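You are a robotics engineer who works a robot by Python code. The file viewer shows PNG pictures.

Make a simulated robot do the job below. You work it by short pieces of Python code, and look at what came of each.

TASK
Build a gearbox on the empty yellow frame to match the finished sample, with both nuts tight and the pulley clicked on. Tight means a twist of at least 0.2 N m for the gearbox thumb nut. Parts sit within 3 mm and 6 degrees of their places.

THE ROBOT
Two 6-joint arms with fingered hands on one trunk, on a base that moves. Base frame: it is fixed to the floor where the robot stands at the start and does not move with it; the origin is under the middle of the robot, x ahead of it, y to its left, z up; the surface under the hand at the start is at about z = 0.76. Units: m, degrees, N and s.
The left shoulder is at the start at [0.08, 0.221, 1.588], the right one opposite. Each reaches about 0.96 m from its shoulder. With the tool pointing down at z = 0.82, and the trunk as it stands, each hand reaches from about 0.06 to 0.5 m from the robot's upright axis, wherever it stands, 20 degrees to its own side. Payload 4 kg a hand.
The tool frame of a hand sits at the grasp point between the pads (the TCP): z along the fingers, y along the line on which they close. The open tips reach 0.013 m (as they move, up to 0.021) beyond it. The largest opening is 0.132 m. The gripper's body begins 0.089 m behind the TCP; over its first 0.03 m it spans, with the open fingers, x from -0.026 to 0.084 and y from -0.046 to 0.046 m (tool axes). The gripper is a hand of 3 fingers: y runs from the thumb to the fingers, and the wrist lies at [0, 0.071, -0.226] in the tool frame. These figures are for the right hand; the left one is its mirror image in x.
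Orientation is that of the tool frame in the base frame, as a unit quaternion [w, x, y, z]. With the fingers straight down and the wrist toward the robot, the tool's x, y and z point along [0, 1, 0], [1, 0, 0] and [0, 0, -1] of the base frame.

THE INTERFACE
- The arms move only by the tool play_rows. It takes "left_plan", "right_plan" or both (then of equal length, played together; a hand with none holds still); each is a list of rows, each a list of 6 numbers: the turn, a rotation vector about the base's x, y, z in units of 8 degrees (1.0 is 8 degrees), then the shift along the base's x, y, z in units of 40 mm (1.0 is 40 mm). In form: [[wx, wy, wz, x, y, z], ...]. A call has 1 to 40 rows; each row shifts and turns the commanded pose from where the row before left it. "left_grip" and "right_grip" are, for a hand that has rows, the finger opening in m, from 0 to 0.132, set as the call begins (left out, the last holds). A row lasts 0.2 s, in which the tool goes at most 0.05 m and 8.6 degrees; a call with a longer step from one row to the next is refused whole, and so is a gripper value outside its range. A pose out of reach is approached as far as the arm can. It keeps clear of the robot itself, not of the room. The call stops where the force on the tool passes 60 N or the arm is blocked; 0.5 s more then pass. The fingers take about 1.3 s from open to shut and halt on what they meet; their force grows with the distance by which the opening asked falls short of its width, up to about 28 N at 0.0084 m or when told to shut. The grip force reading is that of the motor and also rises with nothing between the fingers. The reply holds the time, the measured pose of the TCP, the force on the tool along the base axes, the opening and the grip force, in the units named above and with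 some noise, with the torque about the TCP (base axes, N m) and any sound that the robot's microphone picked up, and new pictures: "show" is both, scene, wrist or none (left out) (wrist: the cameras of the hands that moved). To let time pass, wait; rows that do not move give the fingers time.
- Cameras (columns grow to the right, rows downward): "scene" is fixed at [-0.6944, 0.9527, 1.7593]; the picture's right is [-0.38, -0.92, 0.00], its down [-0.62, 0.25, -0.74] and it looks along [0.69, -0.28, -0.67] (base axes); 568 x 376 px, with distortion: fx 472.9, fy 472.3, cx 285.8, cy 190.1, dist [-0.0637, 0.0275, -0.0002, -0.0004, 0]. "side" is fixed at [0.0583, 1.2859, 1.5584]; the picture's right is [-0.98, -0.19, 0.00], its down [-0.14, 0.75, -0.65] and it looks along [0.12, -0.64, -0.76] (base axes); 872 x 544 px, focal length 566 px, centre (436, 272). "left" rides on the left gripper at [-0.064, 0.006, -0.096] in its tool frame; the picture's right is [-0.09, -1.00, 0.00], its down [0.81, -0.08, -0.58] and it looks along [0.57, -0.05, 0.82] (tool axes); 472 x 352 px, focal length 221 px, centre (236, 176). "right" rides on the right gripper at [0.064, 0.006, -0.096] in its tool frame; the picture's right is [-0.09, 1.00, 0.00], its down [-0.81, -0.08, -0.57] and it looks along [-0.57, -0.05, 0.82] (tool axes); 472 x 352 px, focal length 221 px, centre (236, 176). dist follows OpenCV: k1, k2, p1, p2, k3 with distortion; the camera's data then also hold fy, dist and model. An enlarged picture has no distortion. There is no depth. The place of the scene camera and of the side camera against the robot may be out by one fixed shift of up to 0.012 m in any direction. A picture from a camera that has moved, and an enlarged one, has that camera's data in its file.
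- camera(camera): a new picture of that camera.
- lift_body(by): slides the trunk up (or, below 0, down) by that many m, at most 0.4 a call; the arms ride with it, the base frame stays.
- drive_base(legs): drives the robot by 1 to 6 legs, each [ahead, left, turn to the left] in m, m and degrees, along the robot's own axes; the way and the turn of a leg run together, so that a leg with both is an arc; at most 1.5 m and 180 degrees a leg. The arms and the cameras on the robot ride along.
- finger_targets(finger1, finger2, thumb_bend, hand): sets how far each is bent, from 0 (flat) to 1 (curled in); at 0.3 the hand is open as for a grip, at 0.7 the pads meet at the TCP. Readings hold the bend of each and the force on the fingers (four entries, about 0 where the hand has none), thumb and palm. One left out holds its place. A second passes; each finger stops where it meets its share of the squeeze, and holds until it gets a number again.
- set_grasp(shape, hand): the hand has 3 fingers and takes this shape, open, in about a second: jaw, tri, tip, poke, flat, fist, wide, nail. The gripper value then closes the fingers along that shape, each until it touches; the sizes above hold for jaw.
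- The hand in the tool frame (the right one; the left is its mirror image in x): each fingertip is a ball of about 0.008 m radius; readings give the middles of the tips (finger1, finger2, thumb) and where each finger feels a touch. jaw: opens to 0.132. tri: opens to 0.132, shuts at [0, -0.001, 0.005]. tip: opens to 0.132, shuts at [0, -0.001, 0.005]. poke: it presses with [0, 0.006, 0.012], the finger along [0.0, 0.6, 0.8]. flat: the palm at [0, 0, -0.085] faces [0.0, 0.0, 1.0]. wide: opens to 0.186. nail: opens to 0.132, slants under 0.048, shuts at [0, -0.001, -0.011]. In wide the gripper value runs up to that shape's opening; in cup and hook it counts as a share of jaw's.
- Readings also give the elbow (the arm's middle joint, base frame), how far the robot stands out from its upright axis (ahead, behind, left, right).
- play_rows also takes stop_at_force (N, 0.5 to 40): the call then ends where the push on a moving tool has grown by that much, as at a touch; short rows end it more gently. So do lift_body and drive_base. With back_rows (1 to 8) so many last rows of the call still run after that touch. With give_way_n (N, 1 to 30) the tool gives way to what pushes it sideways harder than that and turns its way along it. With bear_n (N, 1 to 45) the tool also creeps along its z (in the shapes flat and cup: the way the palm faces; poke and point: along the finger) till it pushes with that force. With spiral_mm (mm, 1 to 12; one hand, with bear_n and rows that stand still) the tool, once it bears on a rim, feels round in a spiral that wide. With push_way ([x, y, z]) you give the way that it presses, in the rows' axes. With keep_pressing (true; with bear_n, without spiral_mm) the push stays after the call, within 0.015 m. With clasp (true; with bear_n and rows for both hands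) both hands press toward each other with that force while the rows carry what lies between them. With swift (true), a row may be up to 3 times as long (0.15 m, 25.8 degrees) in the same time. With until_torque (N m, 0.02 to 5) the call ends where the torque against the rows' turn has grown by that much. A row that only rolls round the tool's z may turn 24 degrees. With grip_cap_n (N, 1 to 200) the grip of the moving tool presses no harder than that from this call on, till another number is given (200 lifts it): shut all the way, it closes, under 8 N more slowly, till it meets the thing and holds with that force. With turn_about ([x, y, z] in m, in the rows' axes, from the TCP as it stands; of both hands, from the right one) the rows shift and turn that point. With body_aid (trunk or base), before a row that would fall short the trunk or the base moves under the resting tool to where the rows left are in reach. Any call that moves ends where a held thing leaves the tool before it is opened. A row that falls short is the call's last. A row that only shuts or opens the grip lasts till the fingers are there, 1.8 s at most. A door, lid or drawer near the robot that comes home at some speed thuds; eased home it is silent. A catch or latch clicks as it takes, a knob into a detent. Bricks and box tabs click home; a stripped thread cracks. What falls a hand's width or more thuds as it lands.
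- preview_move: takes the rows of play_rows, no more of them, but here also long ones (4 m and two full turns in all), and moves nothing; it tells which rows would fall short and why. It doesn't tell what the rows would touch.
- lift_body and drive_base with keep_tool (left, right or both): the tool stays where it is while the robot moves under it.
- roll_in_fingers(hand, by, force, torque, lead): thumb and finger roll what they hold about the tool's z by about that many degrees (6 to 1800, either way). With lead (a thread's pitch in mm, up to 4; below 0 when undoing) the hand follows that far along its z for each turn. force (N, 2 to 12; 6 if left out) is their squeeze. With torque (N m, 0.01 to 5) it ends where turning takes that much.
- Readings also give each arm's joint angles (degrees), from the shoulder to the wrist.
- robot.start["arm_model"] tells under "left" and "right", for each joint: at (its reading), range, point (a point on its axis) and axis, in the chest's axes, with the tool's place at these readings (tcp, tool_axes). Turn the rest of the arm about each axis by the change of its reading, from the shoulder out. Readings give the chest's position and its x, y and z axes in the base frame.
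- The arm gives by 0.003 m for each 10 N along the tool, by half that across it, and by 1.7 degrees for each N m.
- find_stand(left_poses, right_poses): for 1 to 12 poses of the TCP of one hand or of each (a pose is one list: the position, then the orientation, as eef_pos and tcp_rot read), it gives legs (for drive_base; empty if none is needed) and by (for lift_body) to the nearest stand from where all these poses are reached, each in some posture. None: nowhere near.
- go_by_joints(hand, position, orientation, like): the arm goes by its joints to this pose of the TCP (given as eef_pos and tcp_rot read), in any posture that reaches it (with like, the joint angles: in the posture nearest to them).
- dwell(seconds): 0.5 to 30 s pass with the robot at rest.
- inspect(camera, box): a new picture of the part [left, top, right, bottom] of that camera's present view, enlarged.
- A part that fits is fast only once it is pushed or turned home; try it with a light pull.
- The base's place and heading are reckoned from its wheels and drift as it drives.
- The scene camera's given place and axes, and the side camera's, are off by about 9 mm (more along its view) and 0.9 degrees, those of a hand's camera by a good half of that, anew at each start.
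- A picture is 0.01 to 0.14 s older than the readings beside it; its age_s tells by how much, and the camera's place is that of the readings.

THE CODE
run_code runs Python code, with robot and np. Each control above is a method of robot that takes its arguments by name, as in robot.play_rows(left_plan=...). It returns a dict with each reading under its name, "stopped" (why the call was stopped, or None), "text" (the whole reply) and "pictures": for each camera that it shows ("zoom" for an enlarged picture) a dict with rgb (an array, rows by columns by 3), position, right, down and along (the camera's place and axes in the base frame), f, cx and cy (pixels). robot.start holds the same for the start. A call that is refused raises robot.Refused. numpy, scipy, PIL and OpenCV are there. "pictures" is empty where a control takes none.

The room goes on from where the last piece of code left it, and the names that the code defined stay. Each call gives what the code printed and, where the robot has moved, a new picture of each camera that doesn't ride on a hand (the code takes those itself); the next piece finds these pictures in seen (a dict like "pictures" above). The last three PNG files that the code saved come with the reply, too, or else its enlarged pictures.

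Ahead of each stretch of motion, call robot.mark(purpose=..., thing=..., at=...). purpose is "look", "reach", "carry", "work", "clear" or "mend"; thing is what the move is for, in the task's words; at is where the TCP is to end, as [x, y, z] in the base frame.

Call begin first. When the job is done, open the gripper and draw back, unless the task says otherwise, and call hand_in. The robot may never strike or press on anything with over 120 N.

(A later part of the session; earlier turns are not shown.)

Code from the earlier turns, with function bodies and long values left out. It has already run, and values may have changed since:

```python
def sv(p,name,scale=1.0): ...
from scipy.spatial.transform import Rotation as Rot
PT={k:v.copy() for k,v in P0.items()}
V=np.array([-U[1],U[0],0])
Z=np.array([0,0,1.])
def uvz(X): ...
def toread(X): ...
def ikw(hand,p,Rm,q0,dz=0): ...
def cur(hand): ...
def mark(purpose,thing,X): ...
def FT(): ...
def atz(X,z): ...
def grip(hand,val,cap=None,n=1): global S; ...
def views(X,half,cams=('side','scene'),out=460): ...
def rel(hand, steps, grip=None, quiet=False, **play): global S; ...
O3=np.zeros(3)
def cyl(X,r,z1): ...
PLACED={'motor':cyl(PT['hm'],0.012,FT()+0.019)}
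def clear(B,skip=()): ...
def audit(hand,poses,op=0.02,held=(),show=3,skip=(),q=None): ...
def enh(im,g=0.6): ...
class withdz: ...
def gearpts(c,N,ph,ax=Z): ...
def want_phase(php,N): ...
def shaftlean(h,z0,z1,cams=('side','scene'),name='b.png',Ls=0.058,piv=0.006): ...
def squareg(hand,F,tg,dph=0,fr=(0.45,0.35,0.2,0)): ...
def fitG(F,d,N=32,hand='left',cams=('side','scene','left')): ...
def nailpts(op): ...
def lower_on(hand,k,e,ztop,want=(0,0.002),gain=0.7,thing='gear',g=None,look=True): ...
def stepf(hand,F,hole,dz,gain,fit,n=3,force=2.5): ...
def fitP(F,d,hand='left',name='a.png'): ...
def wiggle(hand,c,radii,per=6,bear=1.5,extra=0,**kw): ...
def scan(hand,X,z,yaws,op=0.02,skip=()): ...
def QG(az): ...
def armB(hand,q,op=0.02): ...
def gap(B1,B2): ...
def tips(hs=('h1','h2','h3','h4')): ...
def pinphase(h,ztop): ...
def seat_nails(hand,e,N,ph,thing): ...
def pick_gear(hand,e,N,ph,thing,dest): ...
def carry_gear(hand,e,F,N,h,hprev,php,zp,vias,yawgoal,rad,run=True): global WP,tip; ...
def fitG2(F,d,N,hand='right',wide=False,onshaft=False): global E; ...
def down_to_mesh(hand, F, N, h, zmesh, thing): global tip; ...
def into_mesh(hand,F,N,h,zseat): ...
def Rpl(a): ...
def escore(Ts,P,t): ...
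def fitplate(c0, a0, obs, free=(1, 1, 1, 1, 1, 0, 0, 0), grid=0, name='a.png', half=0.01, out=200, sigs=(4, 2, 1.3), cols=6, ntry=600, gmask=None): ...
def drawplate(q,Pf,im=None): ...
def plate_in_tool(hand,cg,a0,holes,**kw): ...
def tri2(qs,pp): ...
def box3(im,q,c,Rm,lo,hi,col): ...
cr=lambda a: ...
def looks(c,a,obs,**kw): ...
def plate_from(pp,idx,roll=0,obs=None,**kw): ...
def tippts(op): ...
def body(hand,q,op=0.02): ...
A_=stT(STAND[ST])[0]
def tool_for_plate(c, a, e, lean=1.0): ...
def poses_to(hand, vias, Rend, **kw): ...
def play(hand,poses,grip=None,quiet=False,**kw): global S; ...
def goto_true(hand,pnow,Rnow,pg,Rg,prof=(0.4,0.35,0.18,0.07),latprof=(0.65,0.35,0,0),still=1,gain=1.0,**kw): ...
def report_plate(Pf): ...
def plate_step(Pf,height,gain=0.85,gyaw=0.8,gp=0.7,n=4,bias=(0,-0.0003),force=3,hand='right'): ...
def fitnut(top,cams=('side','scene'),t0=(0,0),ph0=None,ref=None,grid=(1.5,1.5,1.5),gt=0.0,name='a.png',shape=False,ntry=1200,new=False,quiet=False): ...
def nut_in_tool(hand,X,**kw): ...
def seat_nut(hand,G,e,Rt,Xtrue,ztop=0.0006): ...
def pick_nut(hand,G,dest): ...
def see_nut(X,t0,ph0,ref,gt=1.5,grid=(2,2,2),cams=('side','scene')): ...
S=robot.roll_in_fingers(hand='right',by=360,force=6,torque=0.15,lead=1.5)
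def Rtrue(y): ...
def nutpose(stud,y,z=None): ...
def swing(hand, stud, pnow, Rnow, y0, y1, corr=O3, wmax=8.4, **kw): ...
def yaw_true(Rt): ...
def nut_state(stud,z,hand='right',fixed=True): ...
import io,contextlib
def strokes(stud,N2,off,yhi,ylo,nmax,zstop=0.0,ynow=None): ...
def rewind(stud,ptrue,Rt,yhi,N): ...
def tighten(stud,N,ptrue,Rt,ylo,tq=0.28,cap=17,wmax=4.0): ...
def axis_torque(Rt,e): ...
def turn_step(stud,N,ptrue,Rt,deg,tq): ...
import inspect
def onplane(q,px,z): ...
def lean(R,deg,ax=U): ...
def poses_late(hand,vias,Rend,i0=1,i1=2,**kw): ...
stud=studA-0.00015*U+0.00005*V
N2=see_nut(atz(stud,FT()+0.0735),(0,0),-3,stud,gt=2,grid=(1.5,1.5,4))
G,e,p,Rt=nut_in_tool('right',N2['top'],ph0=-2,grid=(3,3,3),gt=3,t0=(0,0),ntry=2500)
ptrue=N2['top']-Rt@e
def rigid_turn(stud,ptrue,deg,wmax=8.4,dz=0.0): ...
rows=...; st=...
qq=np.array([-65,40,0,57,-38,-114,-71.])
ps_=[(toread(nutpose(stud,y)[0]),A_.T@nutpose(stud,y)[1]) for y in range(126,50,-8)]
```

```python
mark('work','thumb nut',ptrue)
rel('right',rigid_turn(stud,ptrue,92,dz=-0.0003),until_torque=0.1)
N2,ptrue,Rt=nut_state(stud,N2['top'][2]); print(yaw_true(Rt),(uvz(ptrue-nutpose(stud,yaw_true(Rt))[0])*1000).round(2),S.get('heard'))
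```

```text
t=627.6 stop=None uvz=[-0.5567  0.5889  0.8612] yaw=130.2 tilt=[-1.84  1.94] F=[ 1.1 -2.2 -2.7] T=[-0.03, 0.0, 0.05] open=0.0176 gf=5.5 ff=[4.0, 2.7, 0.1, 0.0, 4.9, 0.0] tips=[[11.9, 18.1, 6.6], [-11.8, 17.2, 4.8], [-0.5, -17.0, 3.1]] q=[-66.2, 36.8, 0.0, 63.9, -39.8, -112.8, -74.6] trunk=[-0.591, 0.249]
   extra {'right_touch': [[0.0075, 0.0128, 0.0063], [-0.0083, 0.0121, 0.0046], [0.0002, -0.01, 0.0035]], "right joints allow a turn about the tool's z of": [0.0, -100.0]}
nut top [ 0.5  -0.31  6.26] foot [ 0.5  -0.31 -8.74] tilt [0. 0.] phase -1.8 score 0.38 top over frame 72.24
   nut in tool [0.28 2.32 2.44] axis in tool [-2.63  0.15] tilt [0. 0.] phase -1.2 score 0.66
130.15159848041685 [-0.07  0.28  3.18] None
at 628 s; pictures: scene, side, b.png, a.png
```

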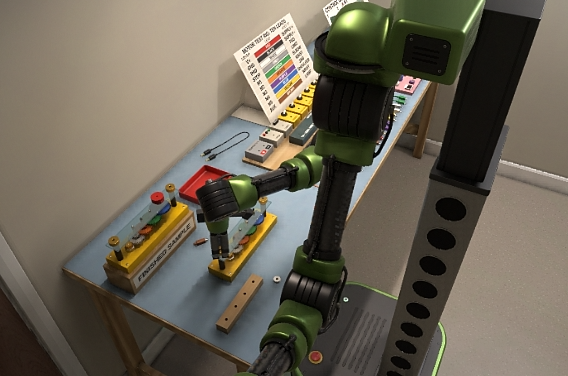

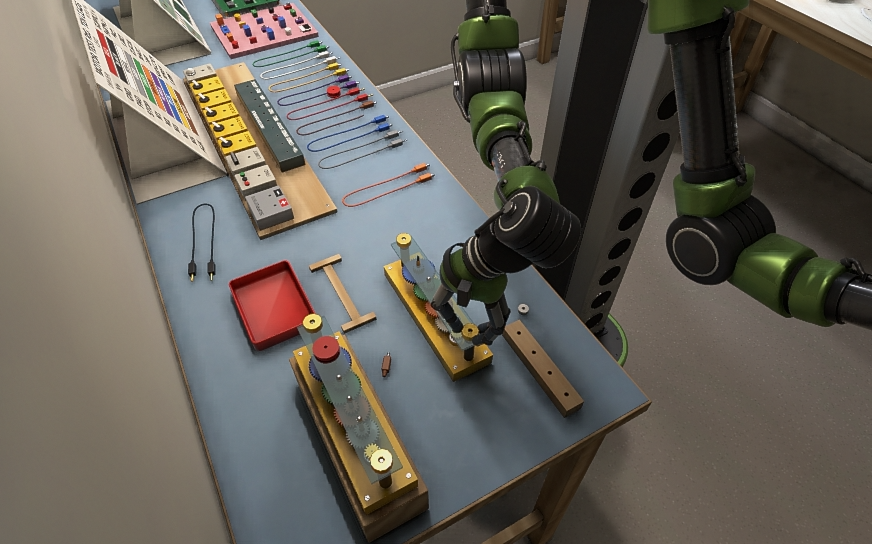

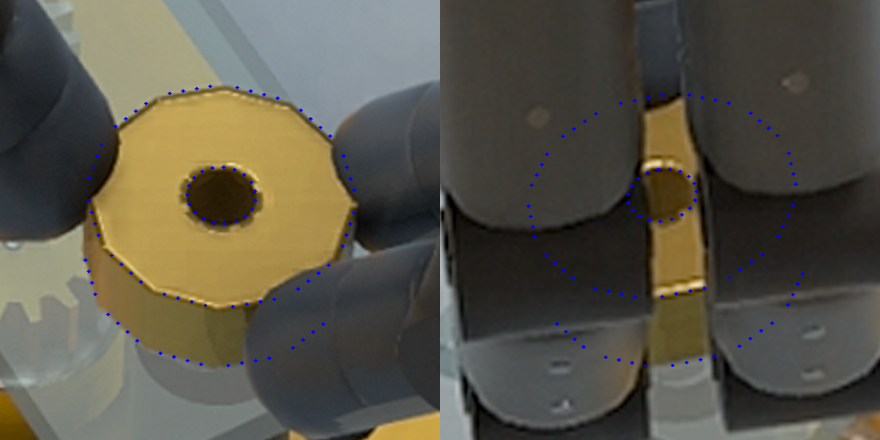

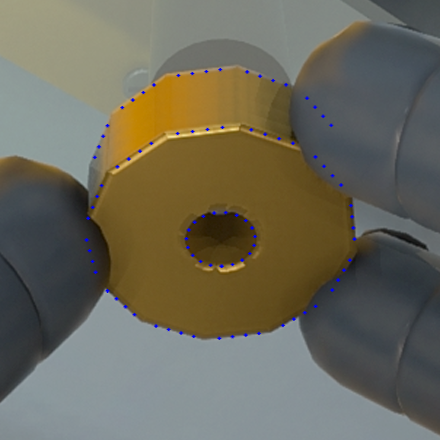

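```python
ZG=FT()+0.0708; EXY=(-0.0002,0.0025); OFF={'hi':O3*0.0,'lo':-0.0016*Z}
def strokes2(stud,N2,off,yhi,ylo,nmax,zstop=0.0,first=None):
    ynow=ylo
    for k in range(nmax):
        with contextlib.redirect_stdout(io.StringIO()):
            p0,R0=nutpose(stud,ynow)
            if k==0 and first is not None: swing('right',stud,first[0]+OFF['lo'],first[1],yaw_true(first[1]),yhi,corr=OFF['hi'],grip=0.031)
            else: swing('right',stud,p0+off,R0,ynow,yhi,corr=OFF['hi'],grip=0.031)
            off=OFF['hi'].copy(); ynow=yhi
            N2,ptrue,Rt=nut_state(stud,N2['top'][2]); eh=ptrue-nutpose(stud,yhi)[0]; OFF['hi']=OFF['hi']-0.3*eh; zt=(N2['top'][2]-FT())*1000; ph=N2['ph']; yh=yaw_true(Rt)
            if S['stopped'] or np.linalg.norm(eh)>0.0032: bad=True
            else:
                bad=False; grip('right',0.0,cap=8)
                p0,R0=nutpose(stud,yhi); swing('right',stud,p0+off,R0,yhi,ylo,corr=OFF['lo'],until_torque=0.1); St=dict(S); off=OFF['lo'].copy(); ynow=ylo
                _,ptrue,Rt=nut_state(stud,N2['top'][2]-0.0002,fixed=False); el=ptrue-nutpose(stud,yaw_true(Rt))[0]; OFF['lo']=OFF['lo']-0.3*el
        if bad: print('halt',S['stopped'],uvz(eh)); break
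        print(k,'t',St['clock'],'top before',round(zt,2),'phase',round(ph,1),'err hi',(uvz(eh)*1000).round(1),'lo',(uvz(el)*1000).round(1),'yaw',round(yh,1),round(yaw_true(Rt),1),'F',St['right_force'],'T',St['right_ft_torque'],'ff',St['right_finger forces'][:2],St['right_finger forces'][4],St.get('heard'),(St['stopped'] or '')[:90])
        if St['stopped'] or zt<zstop: break
    return N2,ptrue,Rt,off
N2['top']=atz(stud,FT()+0.0727)
N2,ptrue,Rt,off=strokes2(stud,N2,None,225,130,3,first=(ptrue-0.0004*Z*0,Rt))
```

```text
0 t 634.8 top before 72.85 phase -3.4 err hi [-0.7 -0.3  1.6] lo [-0.1 -0.4  1.7] yaw 224.8 130.0 F [2.2, 0.0, 0.1] T [-0.01, 0.01, 0.0] ff [3.5, 3.7] 8.5 None 
1 t 641.8 top before 72.49 phase 0.3 err hi [ 0.3 -0.2  2. ] lo [ 0.2 -0.8  2.2] yaw 224.9 129.8 F [-2.7, -0.5, 0.4] T [-0.02, 0.06, 0.04] ff [5.1, 4.6] 6.6 None 
2 t 649.1 top before 72.54 phase -3.1 err hi [-0.4  0.3  2. ] lo [ 0.2 -0.7  2.2] yaw 224.7 129.9 F [-1.5, -1.7, -0.3] T [0.0, 0.04, 0.03] ff [4.6, 3.8] 6.8 None
at 649 s; pictures: scene, side, b.png, a.png
```

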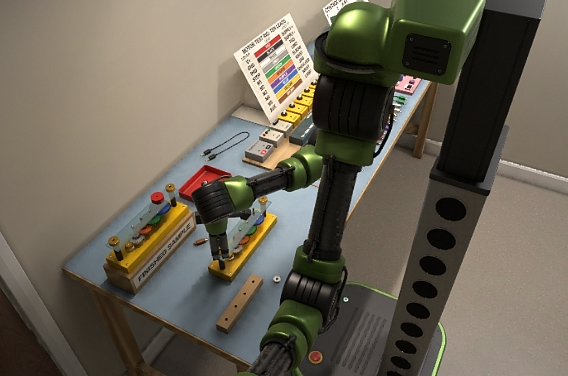

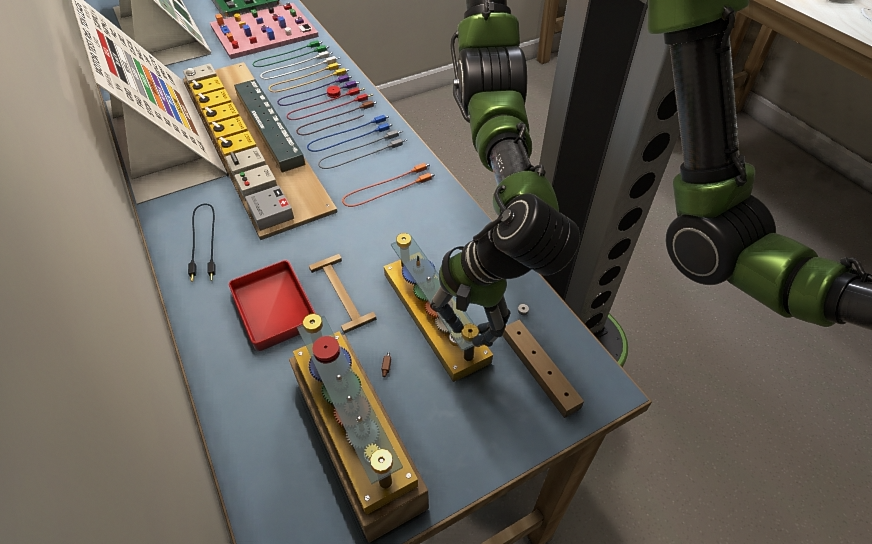

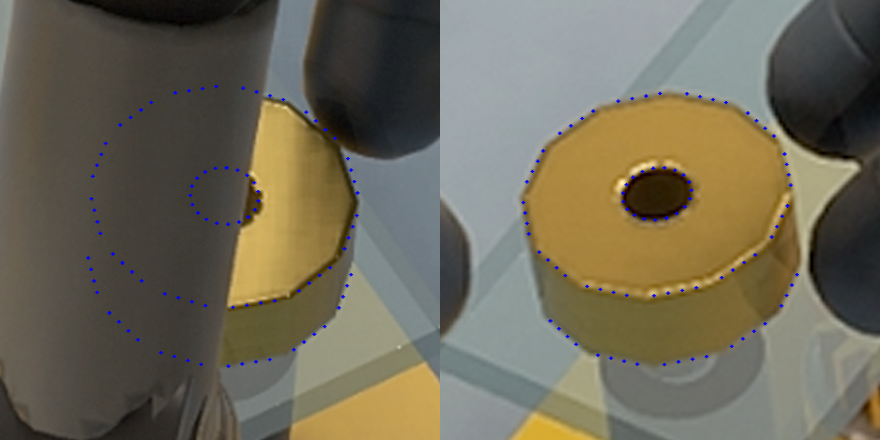

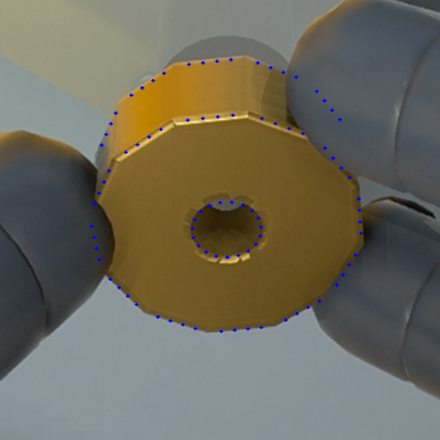

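```python
COR={'hi':np.array([0,0,-0.0003]),'lo':np.array([0,0,-0.0016])}
def strokes3(stud,N2,ptrue,Rt,yhi,ylo,nmax,zstop=0.0):
    global ZG
    for k in range(nmax):
        with contextlib.redirect_stdout(io.StringIO()):
            ZG=max(N2['top'][2]-0.0005,FT()+0.0692)
            swing('right',stud,ptrue,Rt,yaw_true(Rt),yhi,corr=COR['hi'],grip=0.031)
            N2,ptrue,Rt=nut_state(stud,N2['top'][2]-0.0002); eh=ptrue-nutpose(stud,yhi)[0]; COR['hi']=COR['hi']-0.4*eh; zt=(N2['top'][2]-FT())*1000; ph=N2['ph']; yh=yaw_true(Rt)
            if S['stopped'] or np.linalg.norm(eh)>0.0032: bad=True
            else:
                bad=False; grip('right',0.0,cap=8)
                swing('right',stud,ptrue,Rt,yh,ylo,corr=COR['lo']+eh*[0.3,0.3,1],until_torque=0.1); St=dict(S)
                _,ptrue,Rt=nut_state(stud,N2['top'][2]-0.00025,fixed=False); el=ptrue-nutpose(stud,yaw_true(Rt))[0]; COR['lo']=COR['lo']-0.4*(el-eh*[0.3,0.3,1]+0.00025*Z)
        if bad: print('halt',S['stopped'],uvz(eh)); break
        print(k,'t',St['clock'],'top before',round(zt,2),'phase',round(ph,1),'err hi',(uvz(eh)*1000).round(1),'lo',(uvz(el)*1000).round(1),'yaw',round(yh,1),round(yaw_true(Rt),1),'F',St['right_force'],'T',St['right_ft_torque'],'ff',St['right_finger forces'][:2],St['right_finger forces'][4],St.get('heard'),(St['stopped'] or '')[:90])
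        if St['stopped'] or zt<zstop: break
    return N2,ptrue,Rt
COR['hi']=np.array([0,0,0.0012])
N2,ptrue,Rt=strokes3(stud,N2,ptrue,Rt,225,130,5)
```

```text
0 t 656.3 top before 72.17 phase -4.4 err hi [-0.6  0.6 -0.4] lo [ 0.3  0.1 -0.8] yaw 224.8 130.1 F [-2.0, -1.9, 2.0] T [0.0, 0.01, 0.02] ff [5.5, 3.9] 6.9 None 
1 t 663.4 top before 72.0 phase -3.2 err hi [-0.4  0.4  0.8] lo [ 0.3 -0.9  0.4] yaw 225.1 130.0 F [-1.8, 1.4, 2.3] T [0.01, 0.07, 0.05] ff [4.9, 5.6] 8.2 None 
2 t 670.7 top before 71.51 phase -4.0 err hi [ 0.4 -0.5 -1.7] lo [-0.5  0.1 -1.6] yaw 225.0 130.1 F [-2.2, -2.5, -0.2] T [-0.02, 0.05, 0.06] ff [6.1, 3.5] 6.7 None 
3 t 678.7 top before 71.42 phase -6.2 err hi [0.6 0.6 0.4] lo [ 0.4 -0.2 -0. ] yaw 224.8 130.1 F [-2.0, -3.7, 2.2] T [-0.05, 0.04, 0.04] ff [6.2, 4.0] 7.2 None 
4 t 686.3 top before 71.16 phase -6.4 err hi [-0.9  1.   1. ] lo [0.3 0.1 0.7] yaw 225.1 130.1 F [-0.8, -3.0, 1.9] T [-0.04, -0.03, 0.04] ff [5.5, 3.3] 7.9 None
at 686 s; pictures: scene, side, b.png, a.png
```

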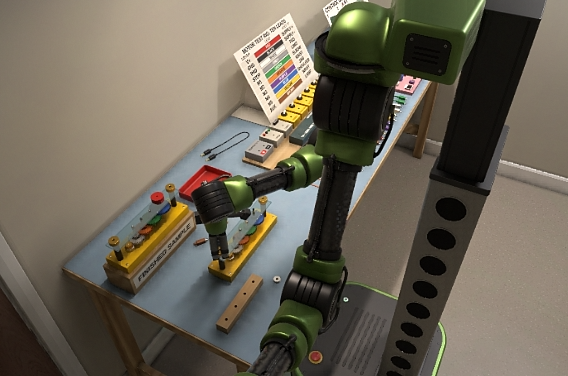

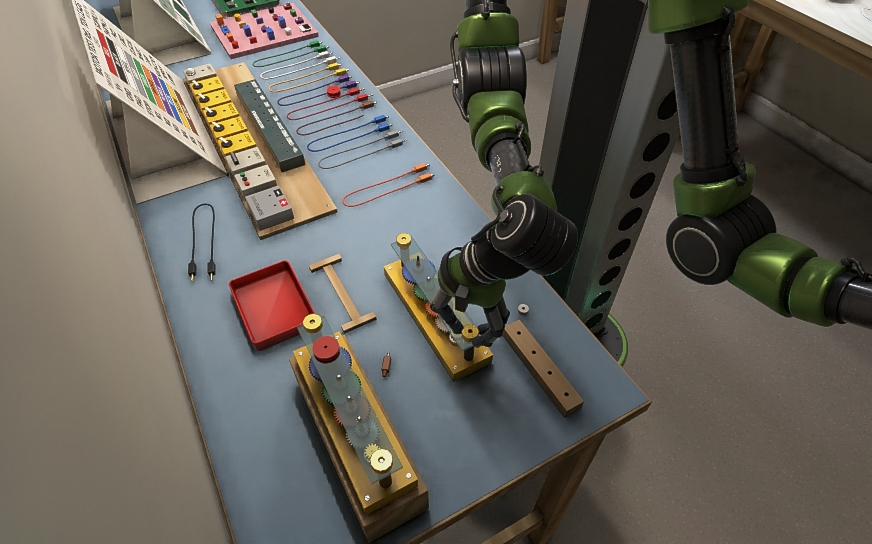

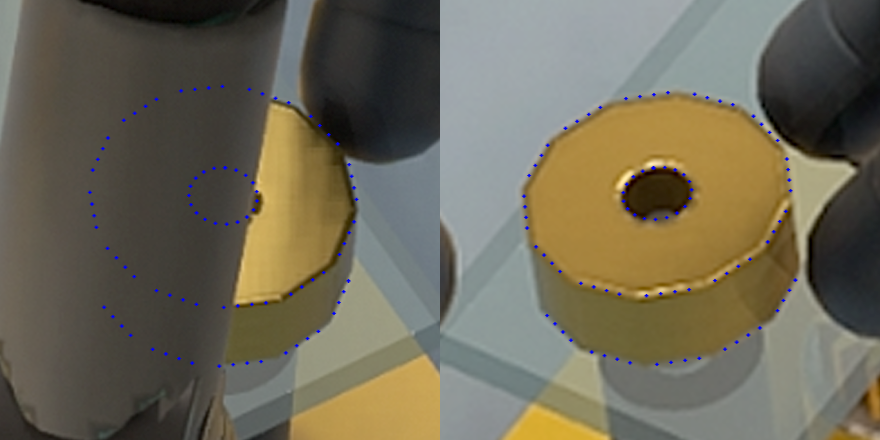

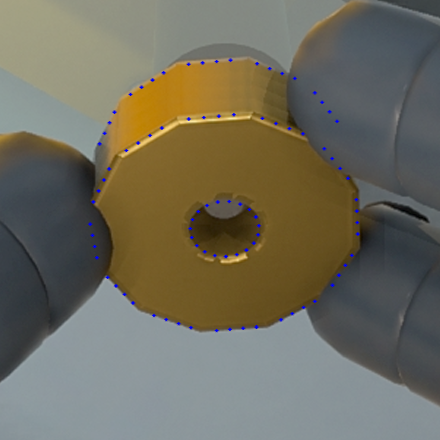

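```python
src=inspect.getsource(strokes3).replace('FT()+0.0692','FT()+0.0703').replace('0.4*','0.25*')
exec(src)
N2,ptrue,Rt=strokes3(stud,N2,ptrue,Rt,225,130,9,zstop=68.6)
```

```text
0 t 693.3 top before 70.71 phase -3.5 err hi [-0.4 -0.7  0.2] lo [-0.4 -0.1 -0.2] yaw 225.0 130.0 F [-1.6, -0.6, 1.2] T [-0.01, 0.03, -0.03] ff [4.8, 4.1] 6.7 None 
1 t 700.4 top before 70.44 phase -3.1 err hi [-0.1  0.1  0.1] lo [ 0.4 -0.3 -0.2] yaw 224.8 130.0 F [-0.8, 0.6, 2.9] T [0.03, 0.03, -0.02] ff [4.8, 4.5] 7.9 None 
2 t 707.9 top before 70.16 phase -3.2 err hi [-0.6 -0.4 -0.1] lo [ 0.2 -0.4 -0.3] yaw 224.9 130.1 F [-2.5, -0.4, 3.0] T [-0.03, 0.04, 0.02] ff [6.2, 4.4] 6.4 None 
3 t 715.0 top before 70.1 phase -3.1 err hi [ 0.1  0.2 -0.1] lo [ 0.3 -0.5  0. ] yaw 225.1 129.9 F [-0.9, -1.9, 1.2] T [-0.02, 0.05, 0.03] ff [5.1, 4.6] 7.8 None 
4 t 722.3 top before 69.84 phase -5.6 err hi [0.6 0.9 0. ] lo [ 0.5 -0.4 -0.1] yaw 225.0 130.1 F [-0.3, -2.7, 1.9] T [0.0, 0.02, 0.02] ff [5.3, 4.3] 7.6 None 
5 t 729.5 top before 69.57 phase -5.6 err hi [-0.9  0.2  0.1] lo [-0.1  0.4 -0. ] yaw 224.9 130.0 F [-1.3, -1.9, -0.5] T [0.01, 0.03, 0.05] ff [5.1, 4.1] 7.2 None 
6 t 736.6 top before 69.18 phase -5.5 err hi [-0.4 -0.2 -0.4] lo [-0.5 -0.5 -0.7] yaw 225.0 130.0 F [-1.9, -1.5, 1.0] T [0.04, 0.05, 0.02] ff [6.1, 3.8] 7.2 None 
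7 t 743.3 top before 69.14 phase -5.5 err hi [0.2 0.1 0.9] lo [0.8 0.  1. ] yaw 224.9 169.8 F [-3.1, 0.1, -0.2] T [0.0, -0.01, 0.07] ff [4.5, 5.1] 6.7 None stopped in row 8 (right hand): the torque grew by the amount asked; the commanded pose is
at 743 s; pictures: scene, side, b.png, a.png
```

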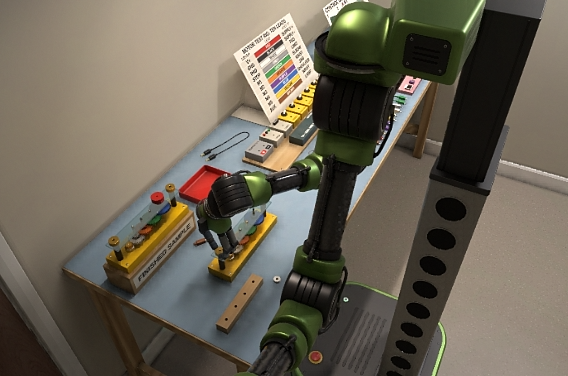

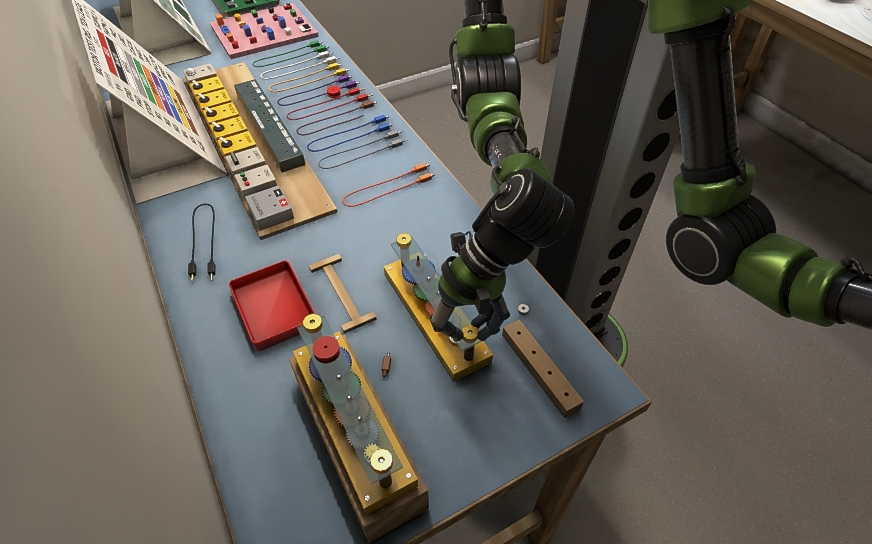

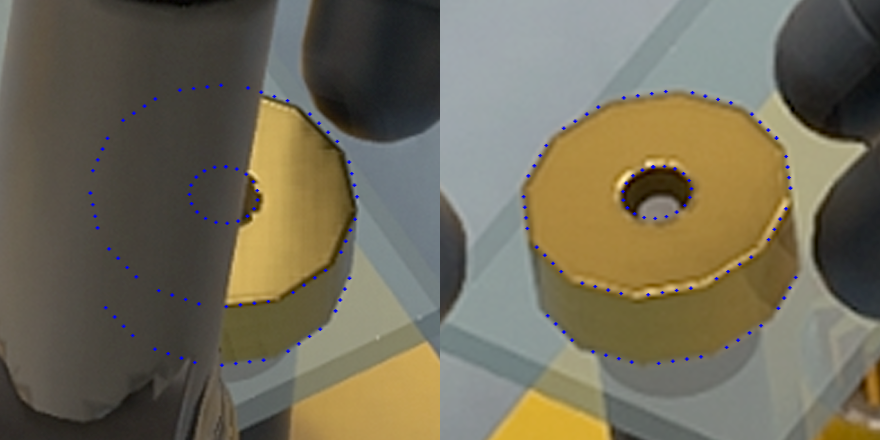

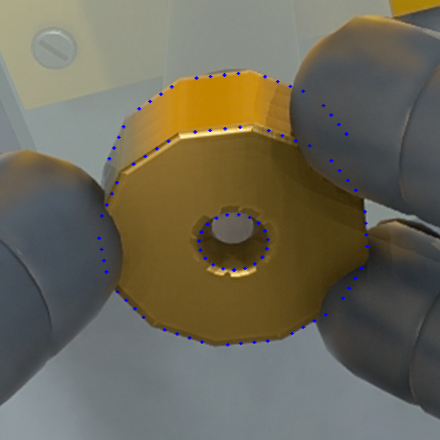

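```python
N2,ptrue,Rt=nut_state(stud,FT()+0.069)
yhi=195+((N2['ph']+15-195+15)%30-15); print(yhi)
ZG=FT()+0.0692; EXY=(-0.0003,0.0027)
swing('right',stud,ptrue,Rt,yaw_true(Rt),yhi,corr=COR['hi']*0.3,grip=0.031); print(COR)
N2,ptrue,Rt=nut_state(stud,N2['top'][2]); print('pose error',(uvz(ptrue-nutpose(stud,yhi)[0])*1000).round(2),yaw_true(Rt))
```

```text
nut top [ 0.1  -0.07  2.91] foot [  0.1   -0.07 -12.09] tilt [0. 0.] phase 6.8 score 0.47 top over frame 68.88
   nut in tool [-0.96  2.67  2.39] axis in tool [ 0.22 -0.24] tilt [0. 0.] phase 7.2 score 0.61
201.8442974425974
t=744.5 stop=None uvz=[-0.5571  0.5904  0.8548] yaw=201.6 tilt=[0.19 0.13] F=[-0.7 -0.8 -0.7] T=[0.02, -0.01, 0.03] open=0.0308 gf=0.1 ff=[0.0, 0.0, 0.1, 0.1, 0.1, 0.0] tips=[[11.7, 22.7, 4.5], [-11.9, 23.4, 5.3], [0.2, -23.4, 3.9]] q=[-64.4, 25.0, 0.0, 82.6, -26.9, -77.5, -138.2] trunk=[-0.591, 0.249]
   extra {"right joints allow a turn about the tool's z of": [70.0, -30.0]}
{'hi': array([-0.0003, -0.0011,  0.0009]), 'lo': array([ 0.0003,  0.0013, -0.0017])}
nut top [-0.02 -0.15  3.11] foot [ -0.02  -0.15 -11.89] tilt [0. 0.] phase 8.0 score 0.64 top over frame 69.08
   nut in tool [-0.26  2.74  0.63] axis in tool [ 0.2  -0.08] tilt [0. 0.] phase 8.3 score 0.8
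pose error [-0.04  0.03  0.52] 201.573879079641
at 745 s; pictures: scene, side, b.png, a.png
```

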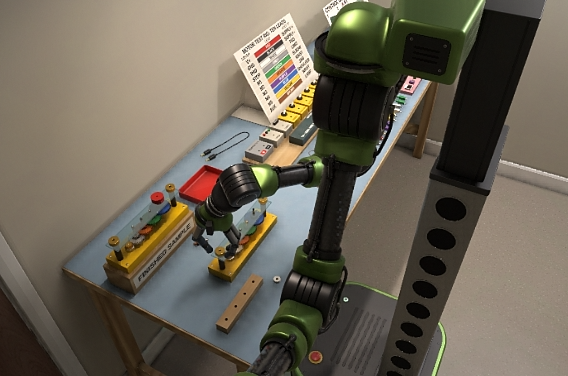

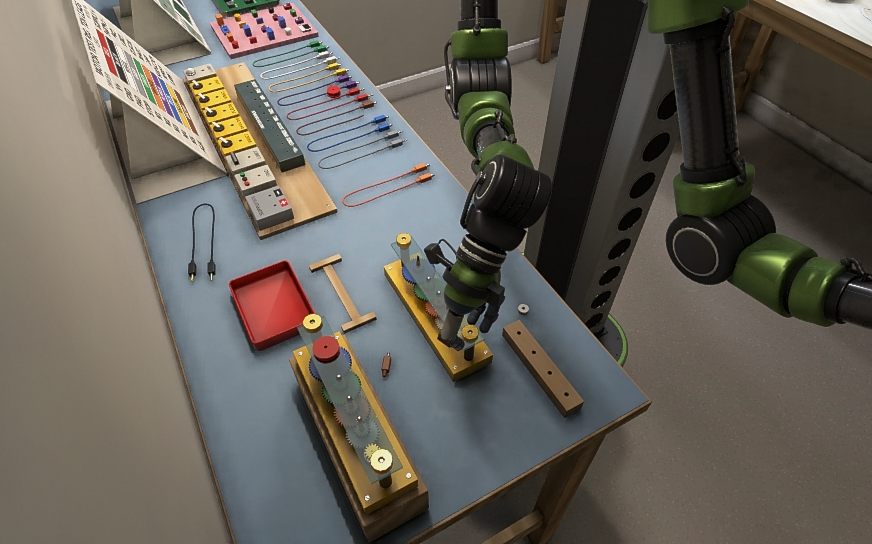

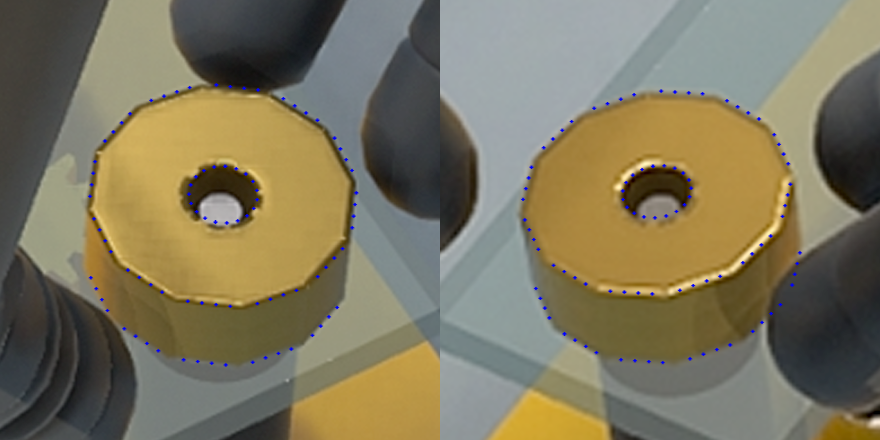

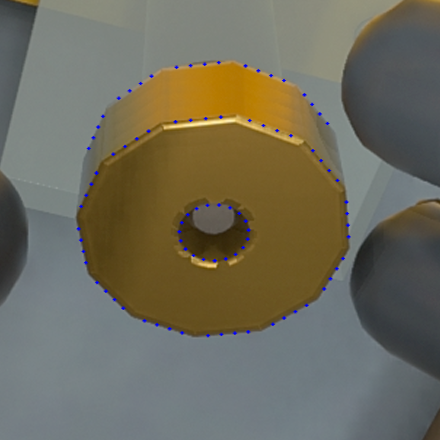

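```python
mark('work','thumb nut',ptrue)
grip('right',0.0,cap=200)
with contextlib.redirect_stdout(io.StringIO()): N2,ptrue,Rt=nut_state(stud,N2['top'][2])
print(N2['ph'],(Rt.T@(N2['top']-ptrue)*1000).round(2))
N2,ptrue,Rt,T_=turn_step(stud,N2,ptrue,Rt,20,0.28)
```

```text
t=746.2 stop=None uvz=[-0.5575  0.5905  0.8544] yaw=201.6 tilt=[0.25 0.04] F=[ 0.5 -0.2  0.2] T=[-0.07, 0.05, -0.01] open=0.0183 gf=28.0 ff=[13.7, 14.0, 0.0, 0.0, 25.6, 0.0] tips=[[11.9, 16.0, 5.1], [-12.0, 15.6, 5.6], [0.2, -15.9, 2.7]] q=[-64.4, 25.0, 0.0, 82.5, -26.7, -77.5, -138.2] trunk=[-0.591, 0.249]
   extra {'left_mean force': [-0.26, -0.06, -0.07], 'right_mean force': [-0.39, -0.45, -0.02], 'right_touch': [[0.0092, 0.0127, 0.0056], [-0.0093, 0.012, 0.0044], [0.0005, -0.0106, 0.0031]], "right joints allow a turn about the tool's z of": [70.0, -30.0]}
6.819962815941821 [-0.25  2.43  0.16]
t 748.3 hand 19.4 nut 12.3 phase -5.5 torque 0.151 F [-1.0, -0.7, 0.2] ff [16.9, 14.5, 0.0, 0.0, 26.0, 0.0] in tool [0.2 2.6 0.2] None
at 748 s; pictures: scene, side, b.png, a.png
```

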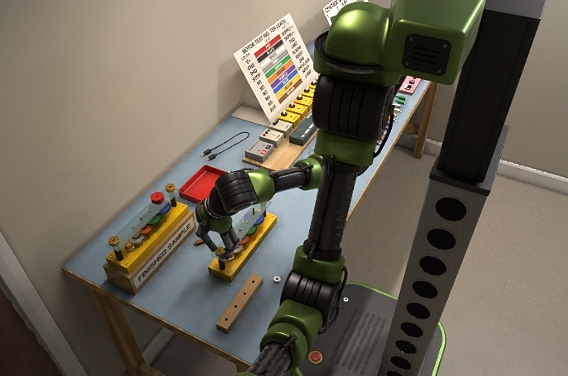

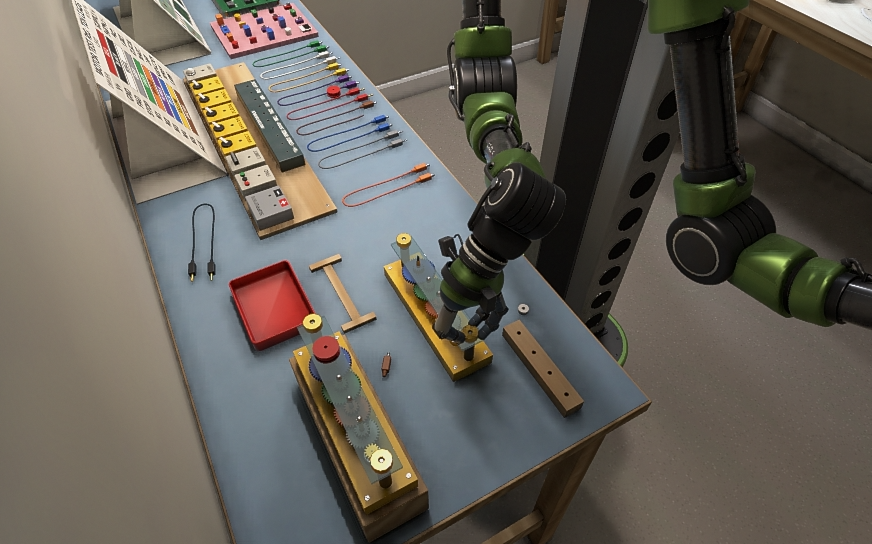

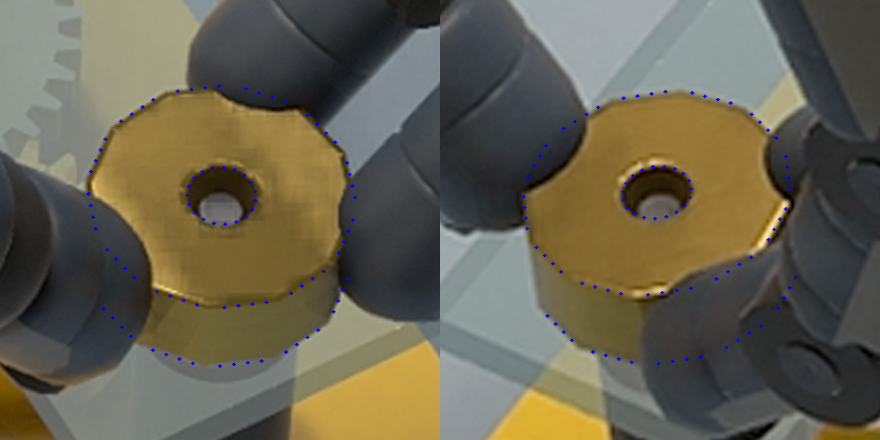

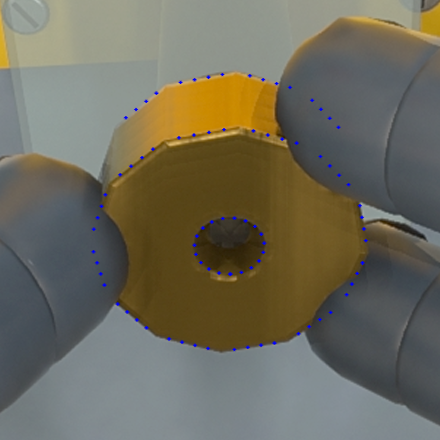

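```python
N2,ptrue,Rt,T_=turn_step(stud,N2,ptrue,Rt,20,0.18)
```

```text
t 750.2 hand 19.8 nut 17.6 phase 6.9 torque 0.252 F [-1.4, -0.3, 0.4] ff [23.5, 15.0, 0.0, 0.1, 27.5, 0.0] in tool [ 0.8  2.7 -0.6] None
at 750 s; pictures: scene, side, b.png, a.png
```

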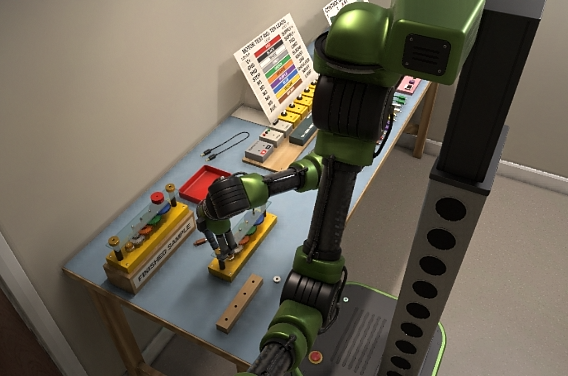

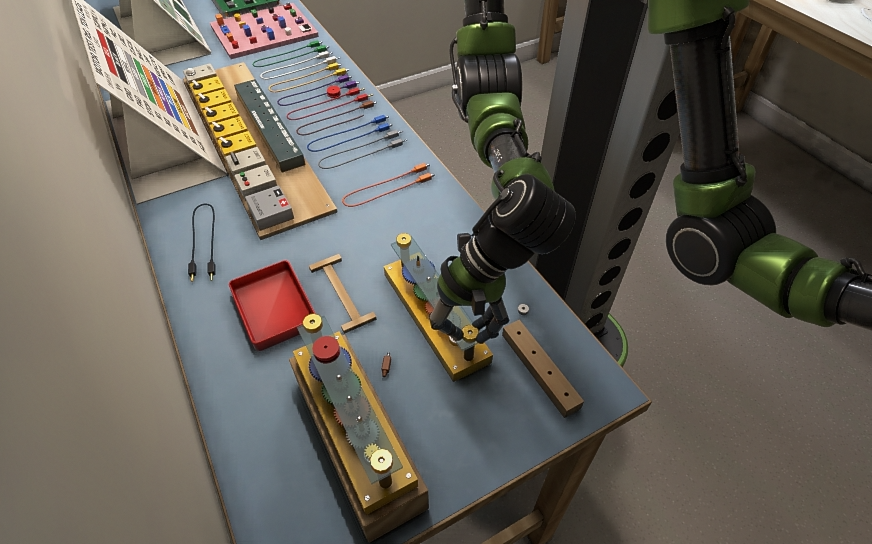

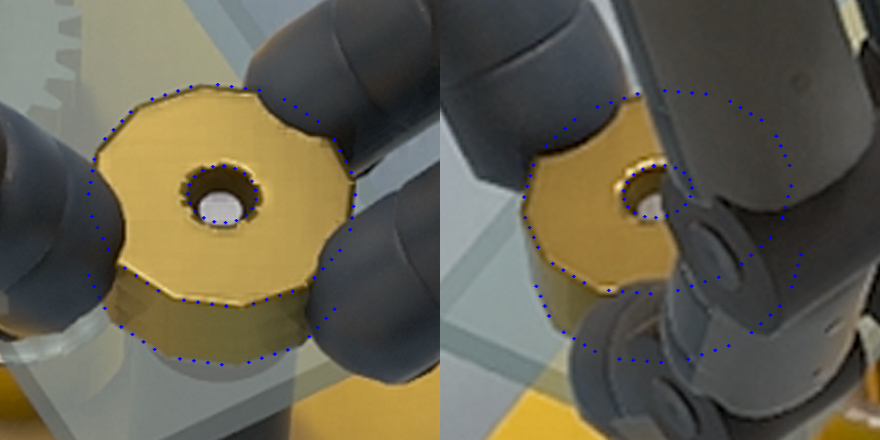

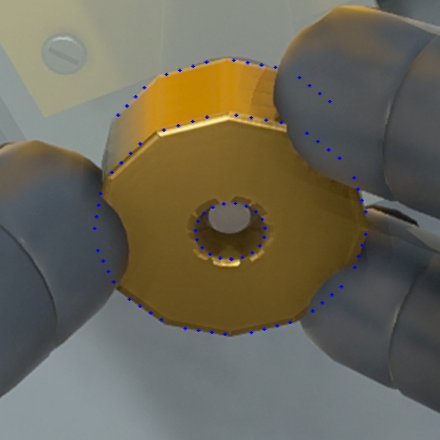

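```python
N2,ptrue,Rt,T_=turn_step(stud,N2,ptrue,Rt,11,0.1); print(S['right_ft_torque'])
```

```text
t 751.6 hand 11.2 nut -1.2 phase 8.1 torque 0.109 F [-1.1, -3.7, 0.4] ff [18.9, 18.2, 0.1, 0.0, 24.2, 0.0] in tool [-1.8  2.3 -0.2] None 
[-0.02, 0.05, 0.12]
at 752 s; pictures: scene, side, b.png, a.png
```

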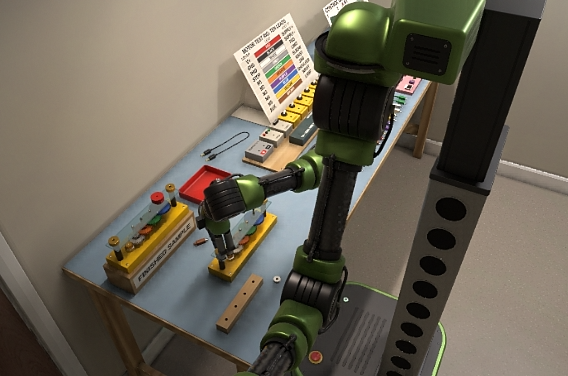

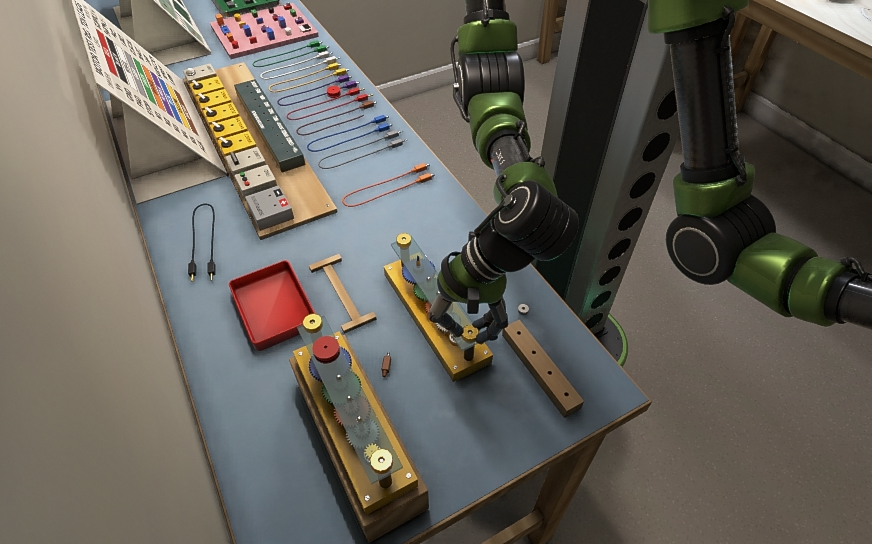

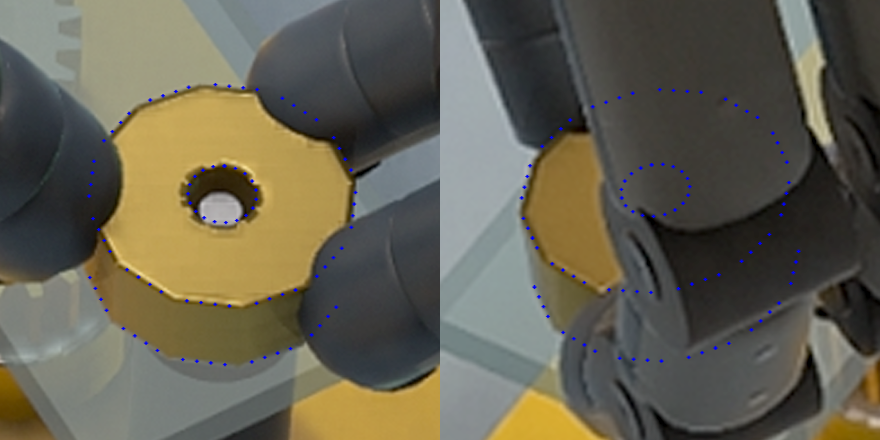

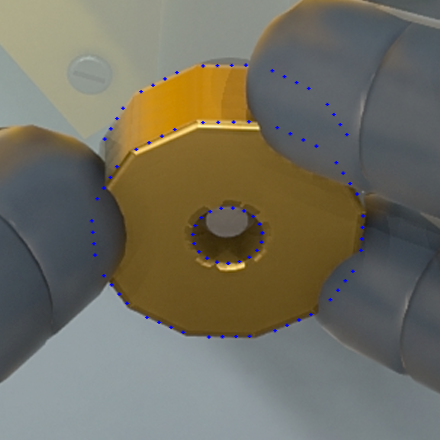

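```python
N2,ptrue,Rt,T_=turn_step(stud,N2,ptrue,Rt,9,0.22); print(S['right_ft_torque'])
r=robot.camera(camera='right'); print(list(r.keys()))
```

```text
t 752.8 hand 8.6 nut 1.3 phase 6.8 torque 0.267 F [-0.4, -8.7, 0.7] ff [20.9, 17.5, 0.0, 0.0, 25.0, 0.0] in tool [-2.9  2.4  0.3] None 
[-0.03, 0.08, 0.29]
['stopped', 'text', 'taken', 'pictures']
at 753 s; pictures: scene, side, b.png, a.png
```

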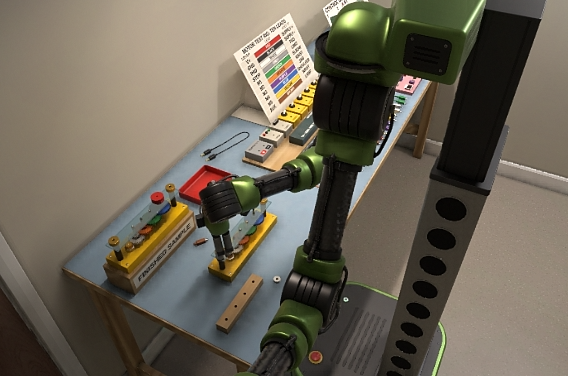

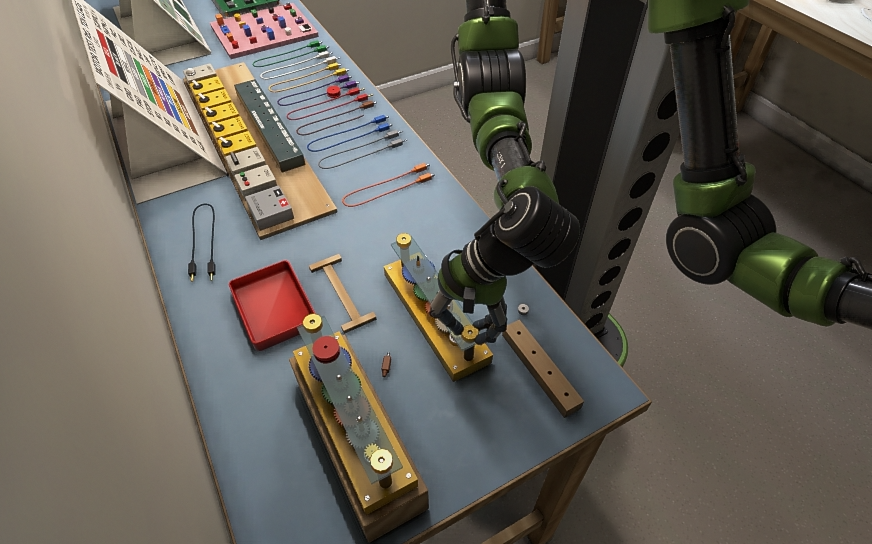

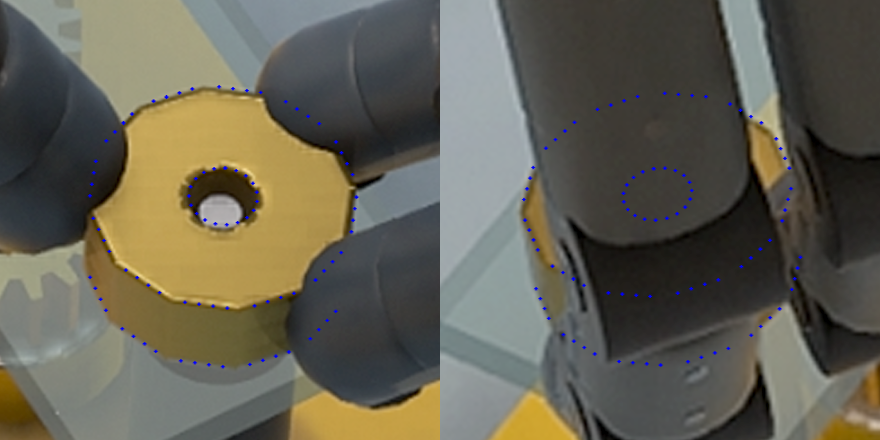

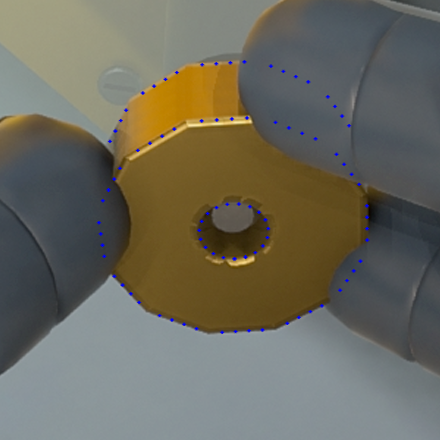

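```python
N2,ptrue,Rt,T_=turn_step(stud,N2,ptrue,Rt,5,0.08); print(S['right_ft_torque'])
```

```text
t 753.5 hand 5.1 nut 0.3 phase 6.5 torque 0.295 F [-2.7, -7.8, 0.6] ff [21.8, 17.7, 0.0, 0.0, 25.0, 0.0] in tool [-2.6  2.4  0.1] None 
[0.01, 0.05, 0.32]
at 754 s; pictures: scene, side, b.png, a.png
```

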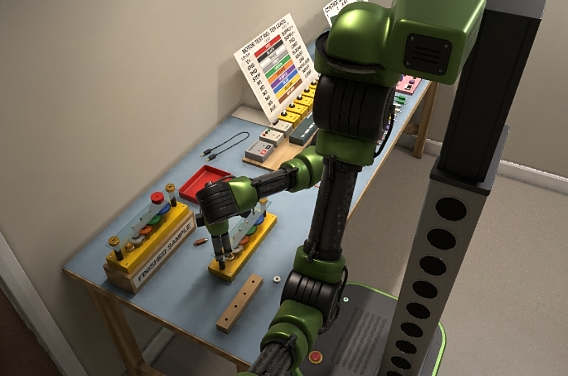

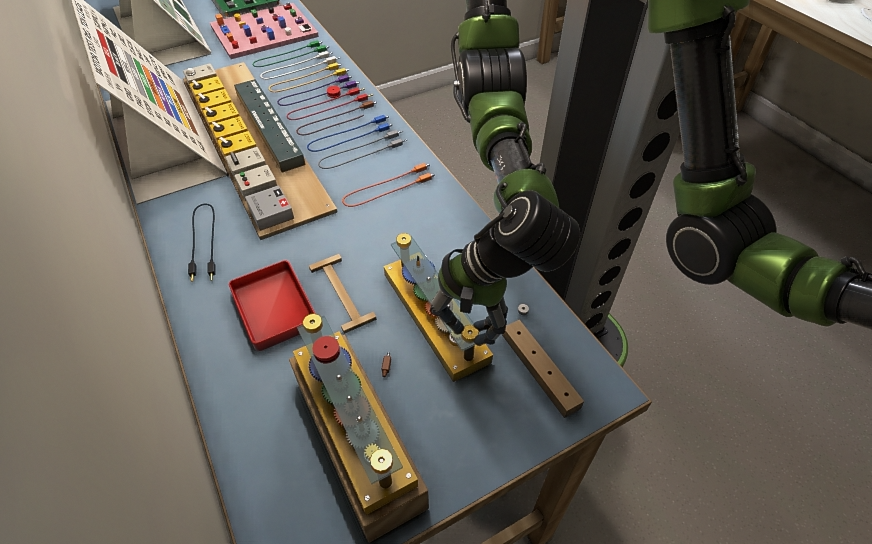

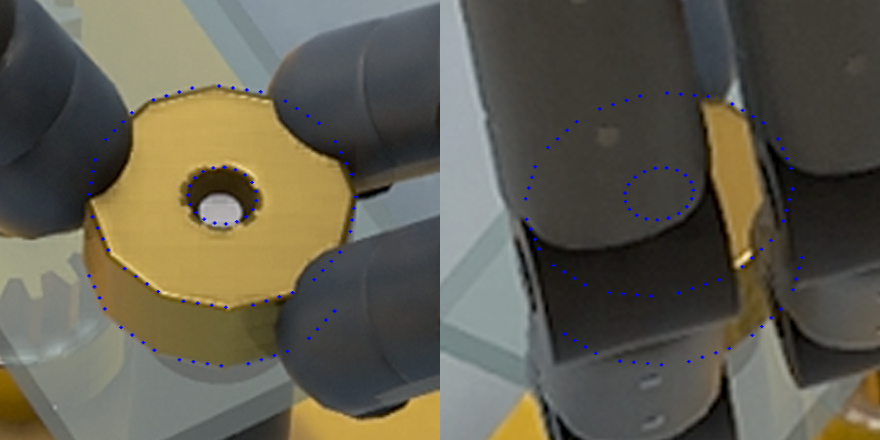

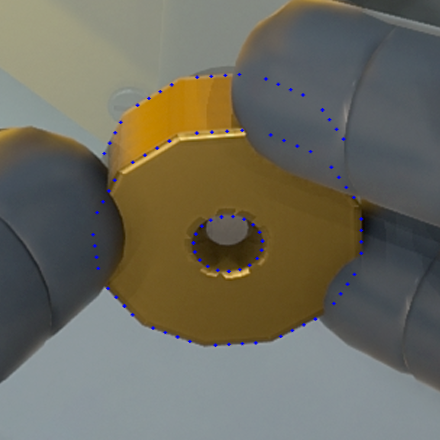

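```python
PLACED['nA']=cyl(stud,0.013,FT()+0.069)
qs=views(PT['Spul']-0.012*Z,0.04,out=460); q2=views(PT['collar']-0.004*Z,0.04,out=460)
sv(np.vstack([np.hstack([enh(q['rgb'],.7) for q in qs]),np.hstack([enh(q['rgb'],.7) for q in q2])]),'c.png')
```

```text
at 754 s; pictures: c.png
```

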